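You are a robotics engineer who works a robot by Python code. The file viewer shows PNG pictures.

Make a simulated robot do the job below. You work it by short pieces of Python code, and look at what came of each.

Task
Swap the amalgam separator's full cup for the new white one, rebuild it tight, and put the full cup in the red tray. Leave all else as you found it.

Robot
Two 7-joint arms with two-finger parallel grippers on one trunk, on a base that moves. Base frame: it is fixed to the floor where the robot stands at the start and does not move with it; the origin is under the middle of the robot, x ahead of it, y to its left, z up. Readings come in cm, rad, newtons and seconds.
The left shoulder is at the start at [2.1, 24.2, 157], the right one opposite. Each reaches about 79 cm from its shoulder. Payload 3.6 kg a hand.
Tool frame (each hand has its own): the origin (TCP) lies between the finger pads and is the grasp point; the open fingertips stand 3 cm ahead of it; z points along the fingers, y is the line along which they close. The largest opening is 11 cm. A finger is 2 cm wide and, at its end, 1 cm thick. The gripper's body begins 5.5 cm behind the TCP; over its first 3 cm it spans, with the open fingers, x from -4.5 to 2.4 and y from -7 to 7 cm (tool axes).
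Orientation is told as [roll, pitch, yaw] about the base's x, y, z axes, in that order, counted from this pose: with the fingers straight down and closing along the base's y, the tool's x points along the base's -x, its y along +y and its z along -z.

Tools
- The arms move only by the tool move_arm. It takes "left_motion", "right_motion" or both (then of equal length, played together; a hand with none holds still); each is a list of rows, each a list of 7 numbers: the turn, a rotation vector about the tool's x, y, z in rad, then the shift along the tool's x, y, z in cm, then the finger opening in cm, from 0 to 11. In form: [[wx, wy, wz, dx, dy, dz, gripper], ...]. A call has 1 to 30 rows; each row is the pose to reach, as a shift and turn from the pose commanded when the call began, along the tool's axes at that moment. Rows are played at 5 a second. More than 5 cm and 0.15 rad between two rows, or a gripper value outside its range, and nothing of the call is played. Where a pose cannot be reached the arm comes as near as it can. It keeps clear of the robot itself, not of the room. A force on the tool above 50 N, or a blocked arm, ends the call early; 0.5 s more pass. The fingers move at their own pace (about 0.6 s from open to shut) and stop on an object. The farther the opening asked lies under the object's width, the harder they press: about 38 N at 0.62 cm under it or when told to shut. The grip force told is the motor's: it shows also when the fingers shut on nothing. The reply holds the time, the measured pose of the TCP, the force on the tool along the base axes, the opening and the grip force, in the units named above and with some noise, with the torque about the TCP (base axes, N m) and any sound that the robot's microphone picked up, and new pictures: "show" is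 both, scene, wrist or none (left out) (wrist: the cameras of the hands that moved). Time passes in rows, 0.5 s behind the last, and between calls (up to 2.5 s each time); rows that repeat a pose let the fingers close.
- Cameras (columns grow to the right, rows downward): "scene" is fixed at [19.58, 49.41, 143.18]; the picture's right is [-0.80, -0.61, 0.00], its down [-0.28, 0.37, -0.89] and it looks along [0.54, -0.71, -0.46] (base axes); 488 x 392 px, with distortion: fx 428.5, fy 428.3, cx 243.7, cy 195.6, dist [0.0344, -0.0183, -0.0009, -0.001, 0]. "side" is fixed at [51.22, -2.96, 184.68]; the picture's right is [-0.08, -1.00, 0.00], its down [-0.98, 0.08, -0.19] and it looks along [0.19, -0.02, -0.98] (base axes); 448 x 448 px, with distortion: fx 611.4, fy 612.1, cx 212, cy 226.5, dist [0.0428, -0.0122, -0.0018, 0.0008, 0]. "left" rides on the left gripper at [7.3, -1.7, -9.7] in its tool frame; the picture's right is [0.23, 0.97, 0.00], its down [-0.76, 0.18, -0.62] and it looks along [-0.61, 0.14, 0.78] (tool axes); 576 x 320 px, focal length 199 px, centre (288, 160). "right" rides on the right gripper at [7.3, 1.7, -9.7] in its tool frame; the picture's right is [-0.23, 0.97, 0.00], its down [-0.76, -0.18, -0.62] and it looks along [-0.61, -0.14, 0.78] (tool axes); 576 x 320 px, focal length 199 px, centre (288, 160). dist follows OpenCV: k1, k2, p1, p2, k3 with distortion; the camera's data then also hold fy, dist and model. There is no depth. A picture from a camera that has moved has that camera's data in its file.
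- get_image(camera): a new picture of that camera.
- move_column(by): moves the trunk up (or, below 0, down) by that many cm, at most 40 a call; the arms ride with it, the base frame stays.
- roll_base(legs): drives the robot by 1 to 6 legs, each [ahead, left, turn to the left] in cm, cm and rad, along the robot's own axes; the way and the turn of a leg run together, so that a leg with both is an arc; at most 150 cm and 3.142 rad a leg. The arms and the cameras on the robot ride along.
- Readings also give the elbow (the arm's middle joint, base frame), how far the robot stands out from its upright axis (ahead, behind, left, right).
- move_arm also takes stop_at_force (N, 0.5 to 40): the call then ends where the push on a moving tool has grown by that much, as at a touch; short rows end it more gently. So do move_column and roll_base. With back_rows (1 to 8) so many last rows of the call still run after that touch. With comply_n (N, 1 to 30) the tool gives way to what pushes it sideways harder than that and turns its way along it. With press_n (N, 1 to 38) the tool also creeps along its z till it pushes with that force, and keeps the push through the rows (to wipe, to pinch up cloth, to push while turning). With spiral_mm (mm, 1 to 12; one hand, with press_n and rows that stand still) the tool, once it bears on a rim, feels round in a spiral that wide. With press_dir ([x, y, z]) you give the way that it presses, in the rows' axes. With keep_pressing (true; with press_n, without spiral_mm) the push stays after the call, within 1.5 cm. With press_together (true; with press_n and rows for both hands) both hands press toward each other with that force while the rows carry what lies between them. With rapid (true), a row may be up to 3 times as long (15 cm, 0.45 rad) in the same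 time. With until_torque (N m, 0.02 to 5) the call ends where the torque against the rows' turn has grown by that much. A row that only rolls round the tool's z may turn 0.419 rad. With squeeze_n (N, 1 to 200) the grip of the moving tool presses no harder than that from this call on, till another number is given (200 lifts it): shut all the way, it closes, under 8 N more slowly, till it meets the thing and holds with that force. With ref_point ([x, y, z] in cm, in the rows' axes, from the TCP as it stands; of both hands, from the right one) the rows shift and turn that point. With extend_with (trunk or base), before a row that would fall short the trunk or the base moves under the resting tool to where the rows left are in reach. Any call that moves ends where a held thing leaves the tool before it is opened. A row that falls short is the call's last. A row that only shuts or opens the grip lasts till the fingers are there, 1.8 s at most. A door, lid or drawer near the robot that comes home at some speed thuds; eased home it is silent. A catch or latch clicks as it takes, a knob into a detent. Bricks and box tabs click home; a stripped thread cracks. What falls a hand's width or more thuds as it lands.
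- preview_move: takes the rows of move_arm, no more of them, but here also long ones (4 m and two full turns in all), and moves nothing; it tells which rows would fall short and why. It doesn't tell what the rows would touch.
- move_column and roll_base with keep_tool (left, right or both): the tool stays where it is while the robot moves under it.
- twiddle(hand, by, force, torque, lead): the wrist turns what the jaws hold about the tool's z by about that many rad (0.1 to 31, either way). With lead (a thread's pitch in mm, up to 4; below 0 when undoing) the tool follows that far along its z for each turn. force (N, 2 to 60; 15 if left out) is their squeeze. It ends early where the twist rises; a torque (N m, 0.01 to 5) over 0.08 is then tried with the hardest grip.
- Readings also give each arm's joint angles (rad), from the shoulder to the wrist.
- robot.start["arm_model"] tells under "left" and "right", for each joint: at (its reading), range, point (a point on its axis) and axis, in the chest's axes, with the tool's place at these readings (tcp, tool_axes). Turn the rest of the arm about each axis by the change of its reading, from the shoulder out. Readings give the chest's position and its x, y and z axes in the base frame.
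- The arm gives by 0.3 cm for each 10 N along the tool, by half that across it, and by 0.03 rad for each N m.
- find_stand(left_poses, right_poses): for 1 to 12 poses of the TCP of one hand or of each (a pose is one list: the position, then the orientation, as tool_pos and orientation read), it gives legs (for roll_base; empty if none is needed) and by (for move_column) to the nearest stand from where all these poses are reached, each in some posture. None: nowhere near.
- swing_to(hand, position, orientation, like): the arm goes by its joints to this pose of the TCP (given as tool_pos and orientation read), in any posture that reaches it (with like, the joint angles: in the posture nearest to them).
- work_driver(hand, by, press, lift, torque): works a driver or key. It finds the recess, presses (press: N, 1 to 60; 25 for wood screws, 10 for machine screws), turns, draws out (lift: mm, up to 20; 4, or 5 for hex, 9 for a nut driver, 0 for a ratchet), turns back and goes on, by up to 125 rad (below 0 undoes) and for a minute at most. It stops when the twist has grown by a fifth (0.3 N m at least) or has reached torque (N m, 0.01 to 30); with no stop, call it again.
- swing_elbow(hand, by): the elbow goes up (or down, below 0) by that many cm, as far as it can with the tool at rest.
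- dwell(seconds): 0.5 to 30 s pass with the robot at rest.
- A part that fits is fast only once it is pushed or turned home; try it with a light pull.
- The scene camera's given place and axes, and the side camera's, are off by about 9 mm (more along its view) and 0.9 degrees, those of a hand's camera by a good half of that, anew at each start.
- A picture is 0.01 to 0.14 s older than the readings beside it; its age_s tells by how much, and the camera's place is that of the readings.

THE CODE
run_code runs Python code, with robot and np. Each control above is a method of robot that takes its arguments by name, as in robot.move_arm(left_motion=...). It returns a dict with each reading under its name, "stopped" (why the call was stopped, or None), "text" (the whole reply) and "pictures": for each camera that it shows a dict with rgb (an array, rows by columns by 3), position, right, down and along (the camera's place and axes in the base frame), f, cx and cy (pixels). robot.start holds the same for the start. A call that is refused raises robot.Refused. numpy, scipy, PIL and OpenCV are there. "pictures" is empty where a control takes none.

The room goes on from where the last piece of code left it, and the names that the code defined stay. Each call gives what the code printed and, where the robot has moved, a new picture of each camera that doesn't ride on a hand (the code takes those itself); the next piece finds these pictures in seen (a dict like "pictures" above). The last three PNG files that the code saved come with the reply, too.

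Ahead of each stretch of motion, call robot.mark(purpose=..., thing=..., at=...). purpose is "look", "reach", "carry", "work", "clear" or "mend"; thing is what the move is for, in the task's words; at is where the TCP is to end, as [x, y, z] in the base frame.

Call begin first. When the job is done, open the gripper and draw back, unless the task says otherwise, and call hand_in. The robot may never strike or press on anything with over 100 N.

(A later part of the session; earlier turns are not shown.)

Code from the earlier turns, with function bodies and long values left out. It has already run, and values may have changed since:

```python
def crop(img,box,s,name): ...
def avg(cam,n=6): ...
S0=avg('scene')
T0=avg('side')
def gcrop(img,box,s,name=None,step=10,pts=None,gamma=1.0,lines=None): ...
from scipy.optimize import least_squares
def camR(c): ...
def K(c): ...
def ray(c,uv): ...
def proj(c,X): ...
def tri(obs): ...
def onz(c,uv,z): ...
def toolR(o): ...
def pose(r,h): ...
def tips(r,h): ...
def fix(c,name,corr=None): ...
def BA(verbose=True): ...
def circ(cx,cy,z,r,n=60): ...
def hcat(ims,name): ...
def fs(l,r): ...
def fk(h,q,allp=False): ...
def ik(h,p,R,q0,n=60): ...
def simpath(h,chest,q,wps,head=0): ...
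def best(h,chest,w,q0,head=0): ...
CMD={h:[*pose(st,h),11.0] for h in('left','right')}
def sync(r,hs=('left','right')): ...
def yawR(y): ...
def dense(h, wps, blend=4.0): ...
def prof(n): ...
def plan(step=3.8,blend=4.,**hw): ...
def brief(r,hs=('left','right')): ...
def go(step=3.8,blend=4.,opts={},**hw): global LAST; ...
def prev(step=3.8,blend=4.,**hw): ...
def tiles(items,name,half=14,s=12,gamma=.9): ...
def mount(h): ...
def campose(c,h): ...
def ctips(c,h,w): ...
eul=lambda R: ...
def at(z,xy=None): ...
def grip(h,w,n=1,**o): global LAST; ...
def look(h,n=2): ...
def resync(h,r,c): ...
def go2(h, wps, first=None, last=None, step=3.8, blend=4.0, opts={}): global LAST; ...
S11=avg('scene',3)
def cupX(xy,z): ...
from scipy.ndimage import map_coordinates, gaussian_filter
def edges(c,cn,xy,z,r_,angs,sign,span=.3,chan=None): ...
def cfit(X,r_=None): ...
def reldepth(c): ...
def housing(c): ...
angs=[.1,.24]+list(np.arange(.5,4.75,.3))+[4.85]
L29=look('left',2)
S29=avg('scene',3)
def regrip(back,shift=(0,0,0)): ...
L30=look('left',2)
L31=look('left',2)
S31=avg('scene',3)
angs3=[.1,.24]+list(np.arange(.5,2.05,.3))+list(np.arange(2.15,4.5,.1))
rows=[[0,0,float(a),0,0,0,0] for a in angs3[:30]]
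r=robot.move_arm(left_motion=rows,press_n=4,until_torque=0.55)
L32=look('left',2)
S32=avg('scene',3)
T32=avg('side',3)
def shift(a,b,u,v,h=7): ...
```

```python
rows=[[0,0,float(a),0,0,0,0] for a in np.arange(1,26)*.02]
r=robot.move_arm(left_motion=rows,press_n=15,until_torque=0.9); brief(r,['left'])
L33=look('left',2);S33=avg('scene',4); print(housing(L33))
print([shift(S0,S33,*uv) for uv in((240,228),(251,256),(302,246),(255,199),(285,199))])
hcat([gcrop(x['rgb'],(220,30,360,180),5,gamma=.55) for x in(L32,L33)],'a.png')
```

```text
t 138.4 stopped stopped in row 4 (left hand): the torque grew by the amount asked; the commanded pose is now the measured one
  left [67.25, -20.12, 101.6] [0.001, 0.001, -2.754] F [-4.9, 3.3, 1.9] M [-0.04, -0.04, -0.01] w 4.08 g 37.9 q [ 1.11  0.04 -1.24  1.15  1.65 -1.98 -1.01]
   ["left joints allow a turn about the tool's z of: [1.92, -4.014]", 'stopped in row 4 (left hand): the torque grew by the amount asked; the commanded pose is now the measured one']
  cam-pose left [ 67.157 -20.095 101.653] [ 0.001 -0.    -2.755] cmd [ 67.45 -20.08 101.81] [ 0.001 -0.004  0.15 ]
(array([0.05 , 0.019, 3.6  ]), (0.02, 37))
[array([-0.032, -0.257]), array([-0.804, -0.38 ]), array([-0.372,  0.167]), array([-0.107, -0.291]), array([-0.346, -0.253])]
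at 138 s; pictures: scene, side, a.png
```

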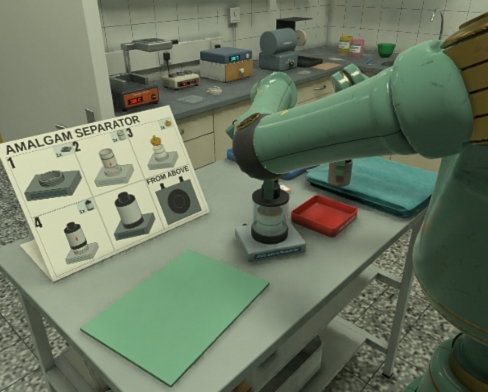

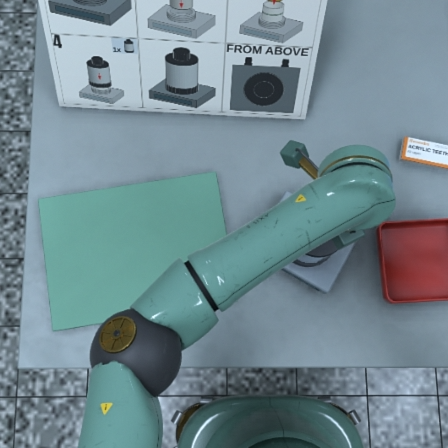

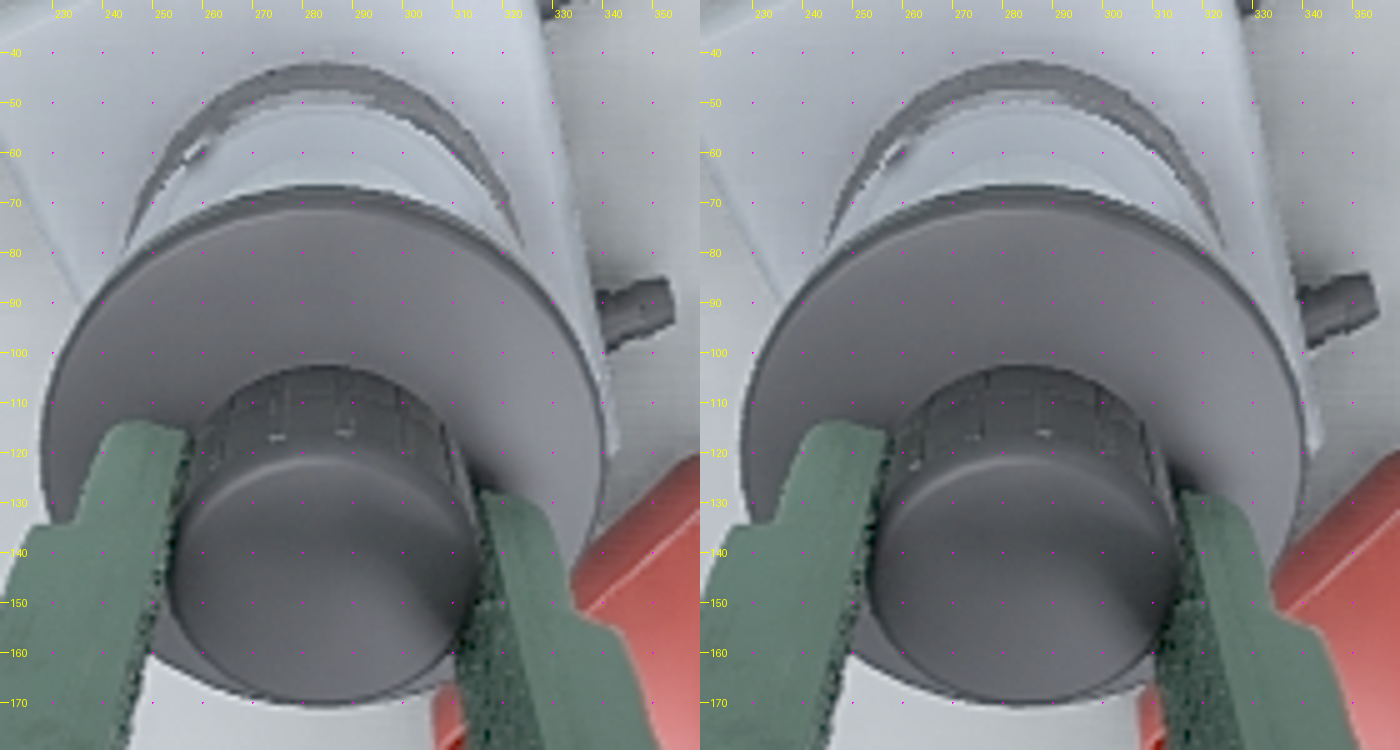

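```python
resync('left',r,L33); p0=CMD['left'][0].copy(); y0=eul(CMD['left'][1])[2]
robot.mark(purpose='clear',thing="amalgam separator's cover",at=[65,2,108])
r=grip('left',6.5)
r=go(blend=3.5,left=[(at(109,p0[:2]),yawR(y0),8),([65,2,108],yawR(y0+.7),8)])
R34=look('right'); resync('right',r,R34)
TR=np.array([63.15,-38.6])
robot.mark(purpose='carry',thing="full cup",at=[63.15,-38.6,92.0])
r=go(step=2.6,blend=2.5,right=[(at(98,TR),yawR(.45),0),(at(92.9,TR),yawR(.45),0)])
if not r['stopped']:
    r=go(step=.3,right=[(at(91.2,TR),yawR(.45),0)],opts=dict(stop_at_force=4))
R35=look('right')
gcrop(R35['rgb'],(0,0,576,320),2.5,'a.png',gamma=.8,step=0)
```

```text
t 139.9 stopped None
  left [67.21, -20.14, 101.62] [0.001, 0.001, -2.755] F [0.2, 0.0, -0.2] M [0.0, 0.03, 0.02] w 6.46 g 0.0 q [ 1.11  0.04 -1.24  1.16  1.65 -1.98 -1.01]
   ['left_mean force: [-0.8, 0.43, 0.77]', 'right_mean force: [0.31, -0.11, -1.96]', "left joints allow a turn about the tool's z of: [1.92, -4.014]"]
t 142.5 stopped None
  left [64.83, 1.81, 107.89] [0.003, 0.001, -2.051] F [0.0, 0.7, 0.0] M [0.02, -0.03, 0.01] w 7.98 g 0.1 q [ 1.16  0.75 -1.22  1.8   1.95 -2.05 -0.3 ]
   ["left joints allow a turn about the tool's z of: [2.967, -3.491]"]
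  cam-pose right [ 63.    -44.656  99.816] [ 0.    -0.002  0.448] cmd [ 63.  -44.5  99.7] [0.   0.   0.45]
t 144.3 stopped None
  right [63.07, -38.43, 92.98] [0.001, 0.0, 0.446] F [-0.2, -1.1, -2.5] M [-0.01, -0.01, 0.02] w 5.77 g 37.8 q [ 0.44  0.09 -0.27  1.46  2.49  2.3   2.04]
   ["right joints allow a turn about the tool's z of: [1.222, -5.236]"]
t 146.3 stopped stopped in row 8 (right hand): the force on the tool changed by as much as was asked; the commanded pose now lies on the row's line, as far along as the tool got
  right [63.2, -38.46, 91.63] [0.001, 0.0, 0.446] F [1.0, 0.3, -1.7] M [-0.01, 0.0, -0.02] w 5.77 g 38.0 q [ 0.43  0.06 -0.24  1.42  2.49  2.24  2.05]
   ["right joints allow a turn about the tool's z of: [1.222, -5.236]", "stopped in row 8 (right hand): the force on the tool changed by as much as was asked; the commanded pose now lies on the row's line, as far along as the tool got"]
  cam-pose right [ 63.188 -38.491  91.629] [0.001 0.001 0.447] cmd [ 63.2  -38.46  91.63] [ 0.001 -0.     0.446]
at 146 s; pictures: scene, side, a.png
```

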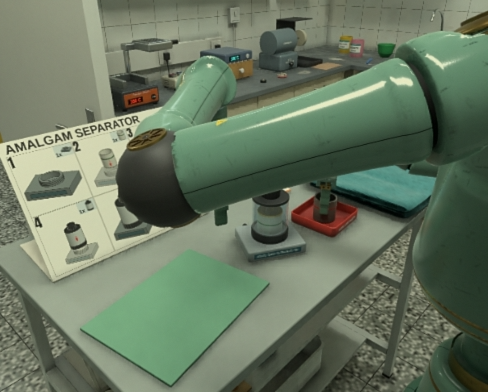

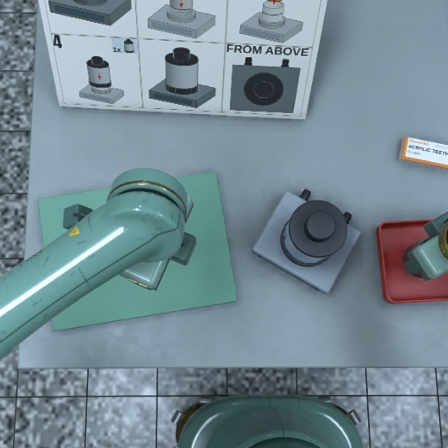

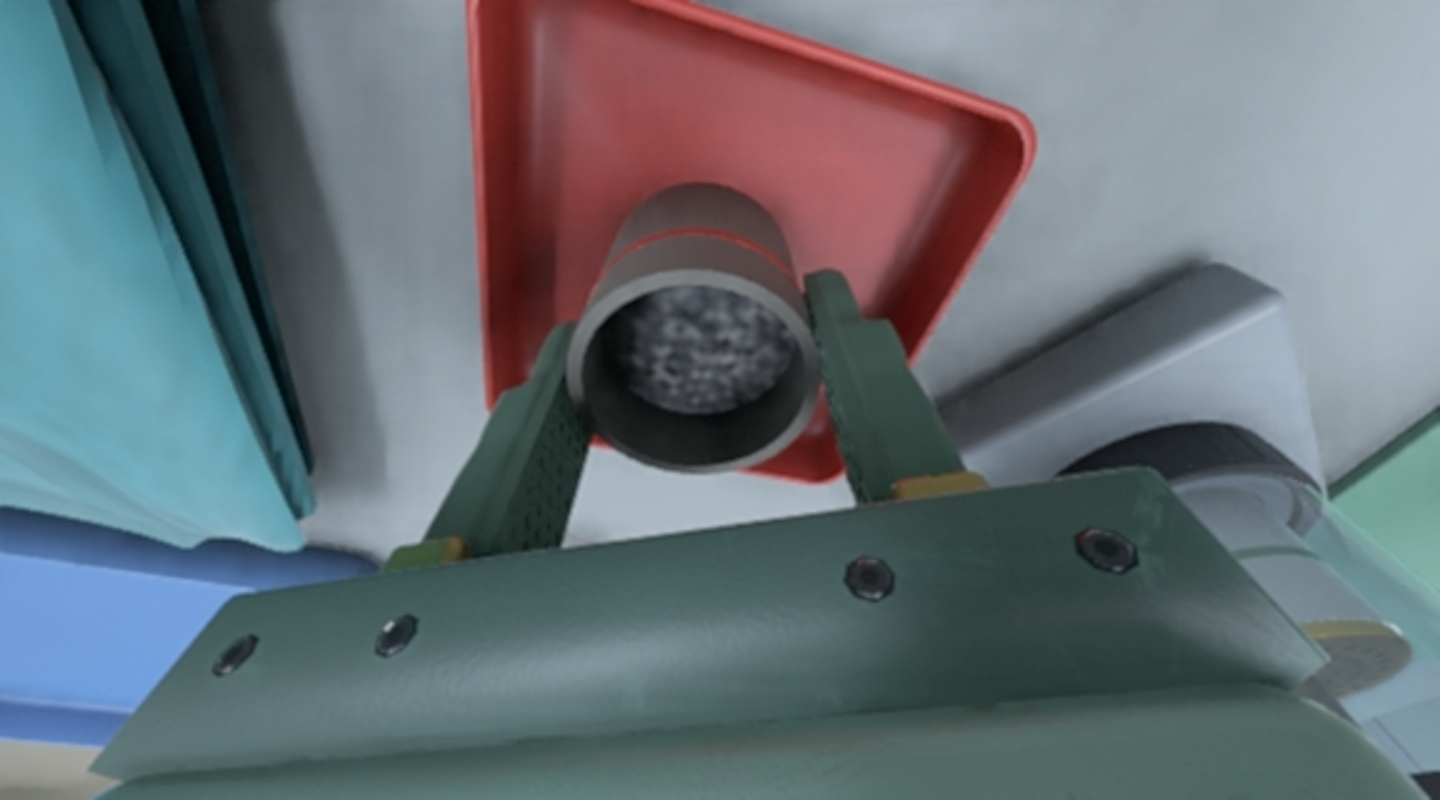

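```python
resync('right',r,R35)
robot.mark(purpose='clear',thing="full cup",at=[61.2,-47.8,103])
r=grip('right',8.2)
r=go(blend=3,right=[(at(101,CMD['right'][0][:2]),yawR(.45),9),([61.2,-47.8,103],yawR(.25),9)])
R36=look('right',3);S36=avg('scene',5);T36=avg('side',5)
gcrop(R36['rgb'],(0,0,576,320),2.5,'a.png',gamma=.8,step=0)
hcat([gcrop(x['rgb'],(228,175,365,268),5.3,gamma=.8,step=0) for x in(S0,S36)],'b.png')
hcat([gcrop(x['rgb'],(240,125,448,315),3.4,gamma=.8,step=0) for x in(T0,T36)],'c.png')
print([shift(S0,S36,*uv) for uv in((240,228),(251,256),(302,246),(257,238),(282,238))])
print([shift(T0,T36,*uv) for uv in((286,194),(255,250),(327,290),(357,233))],shift(T0,T36,319,226,h=18))
```

```text
t 147.0 stopped None
  right [63.15, -38.43, 91.66] [0.001, 0.0, 0.446] F [-0.9, 0.5, -0.3] M [0.02, -0.01, 0.02] w 8.13 g 0.1 q [ 0.43  0.06 -0.24  1.42  2.49  2.24  2.04]
   ['left_mean force: [0.06, -0.17, -0.04]', 'right_mean force: [0.1, -0.16, -0.61]', "right joints allow a turn about the tool's z of: [1.222, -5.236]"]
t 148.9 stopped None
  right [61.13, -47.85, 103.15] [0.0, 0.002, 0.252] F [-0.4, 0.0, 0.8] M [-0.01, 0.02, 0.0] w 8.86 g 0.2 q [ 0.53  0.45 -0.29  1.72  2.49  2.81  1.93]
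   ["right joints allow a turn about the tool's z of: [1.047, -5.236]"]
  cam-pose right [ 61.177 -47.895 103.177] [0.001 0.003 0.251] cmd [ 61.2 -47.8 103. ] [0.   0.   0.25]
[array([-0.05, -0.23]), array([-0.577, -0.097]), array([-0.219,  0.135]), array([-0.122,  0.044]), array([-0.004, -0.113])]
[array([ 0.229, -0.54 ]), array([-0.385, -0.822]), array([-0.508, -0.167]), array([-0.055, -0.022])] [-0.047 -0.499]
at 149 s; pictures: scene, side, a.png, b.png, c.png
```

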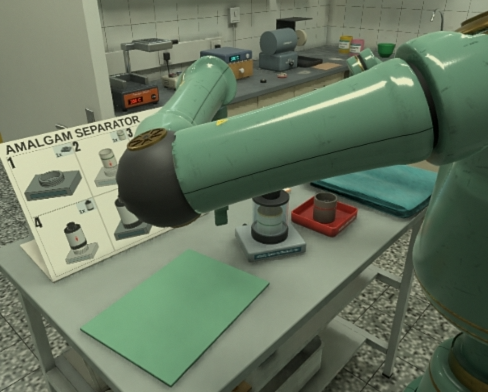

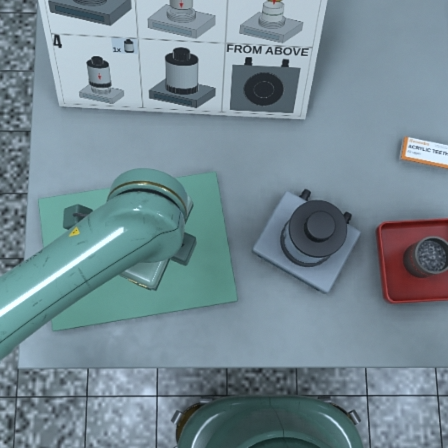

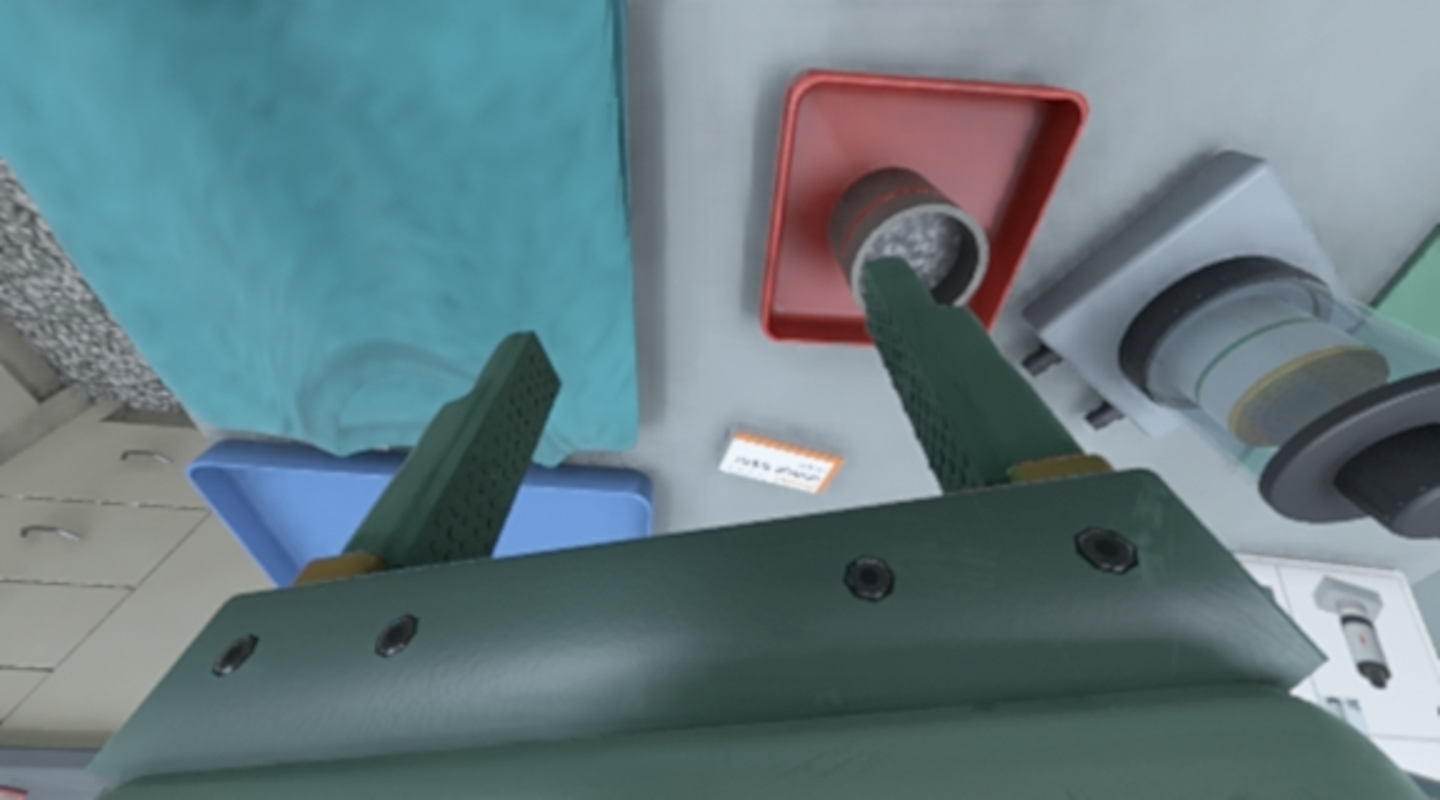

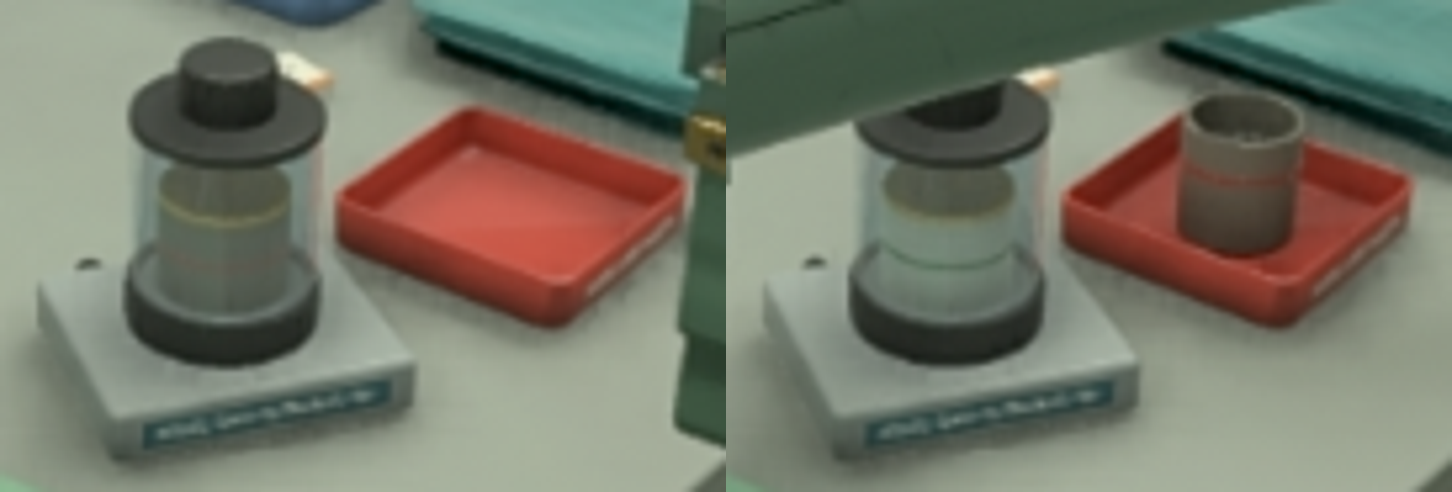

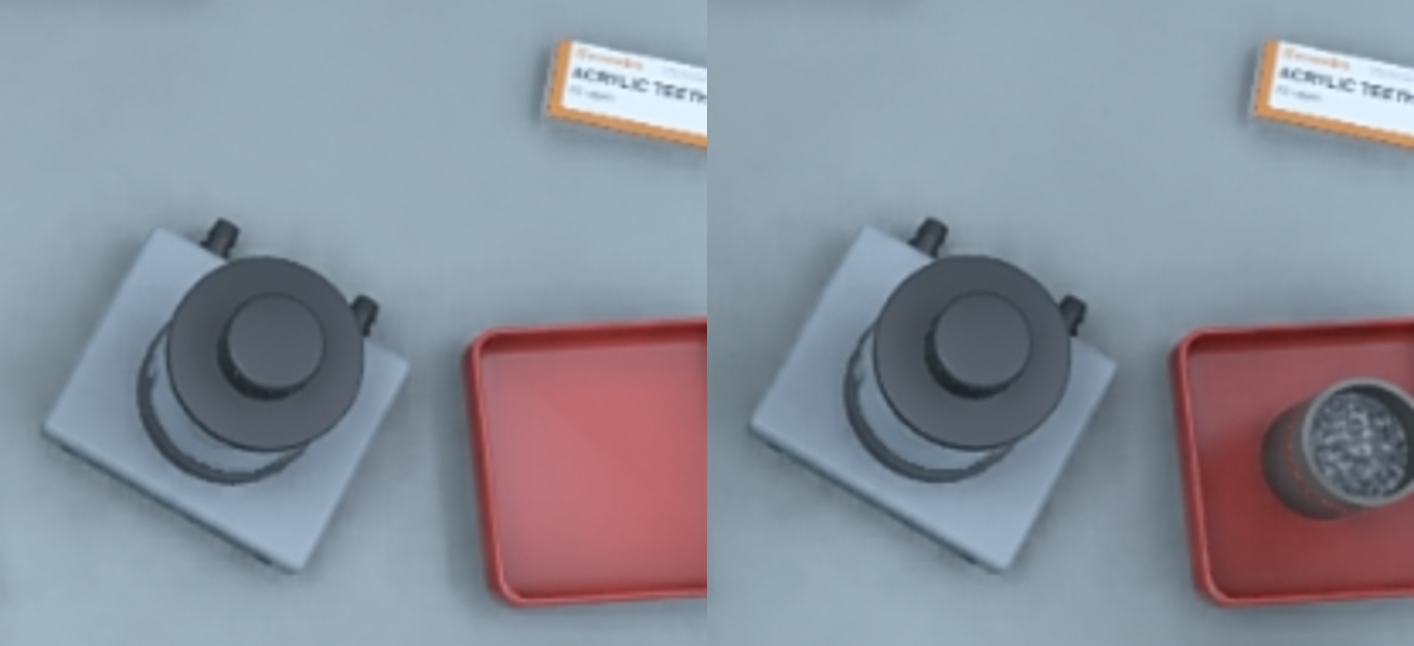

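Request:
hand_in()

```text
Handed in.
```

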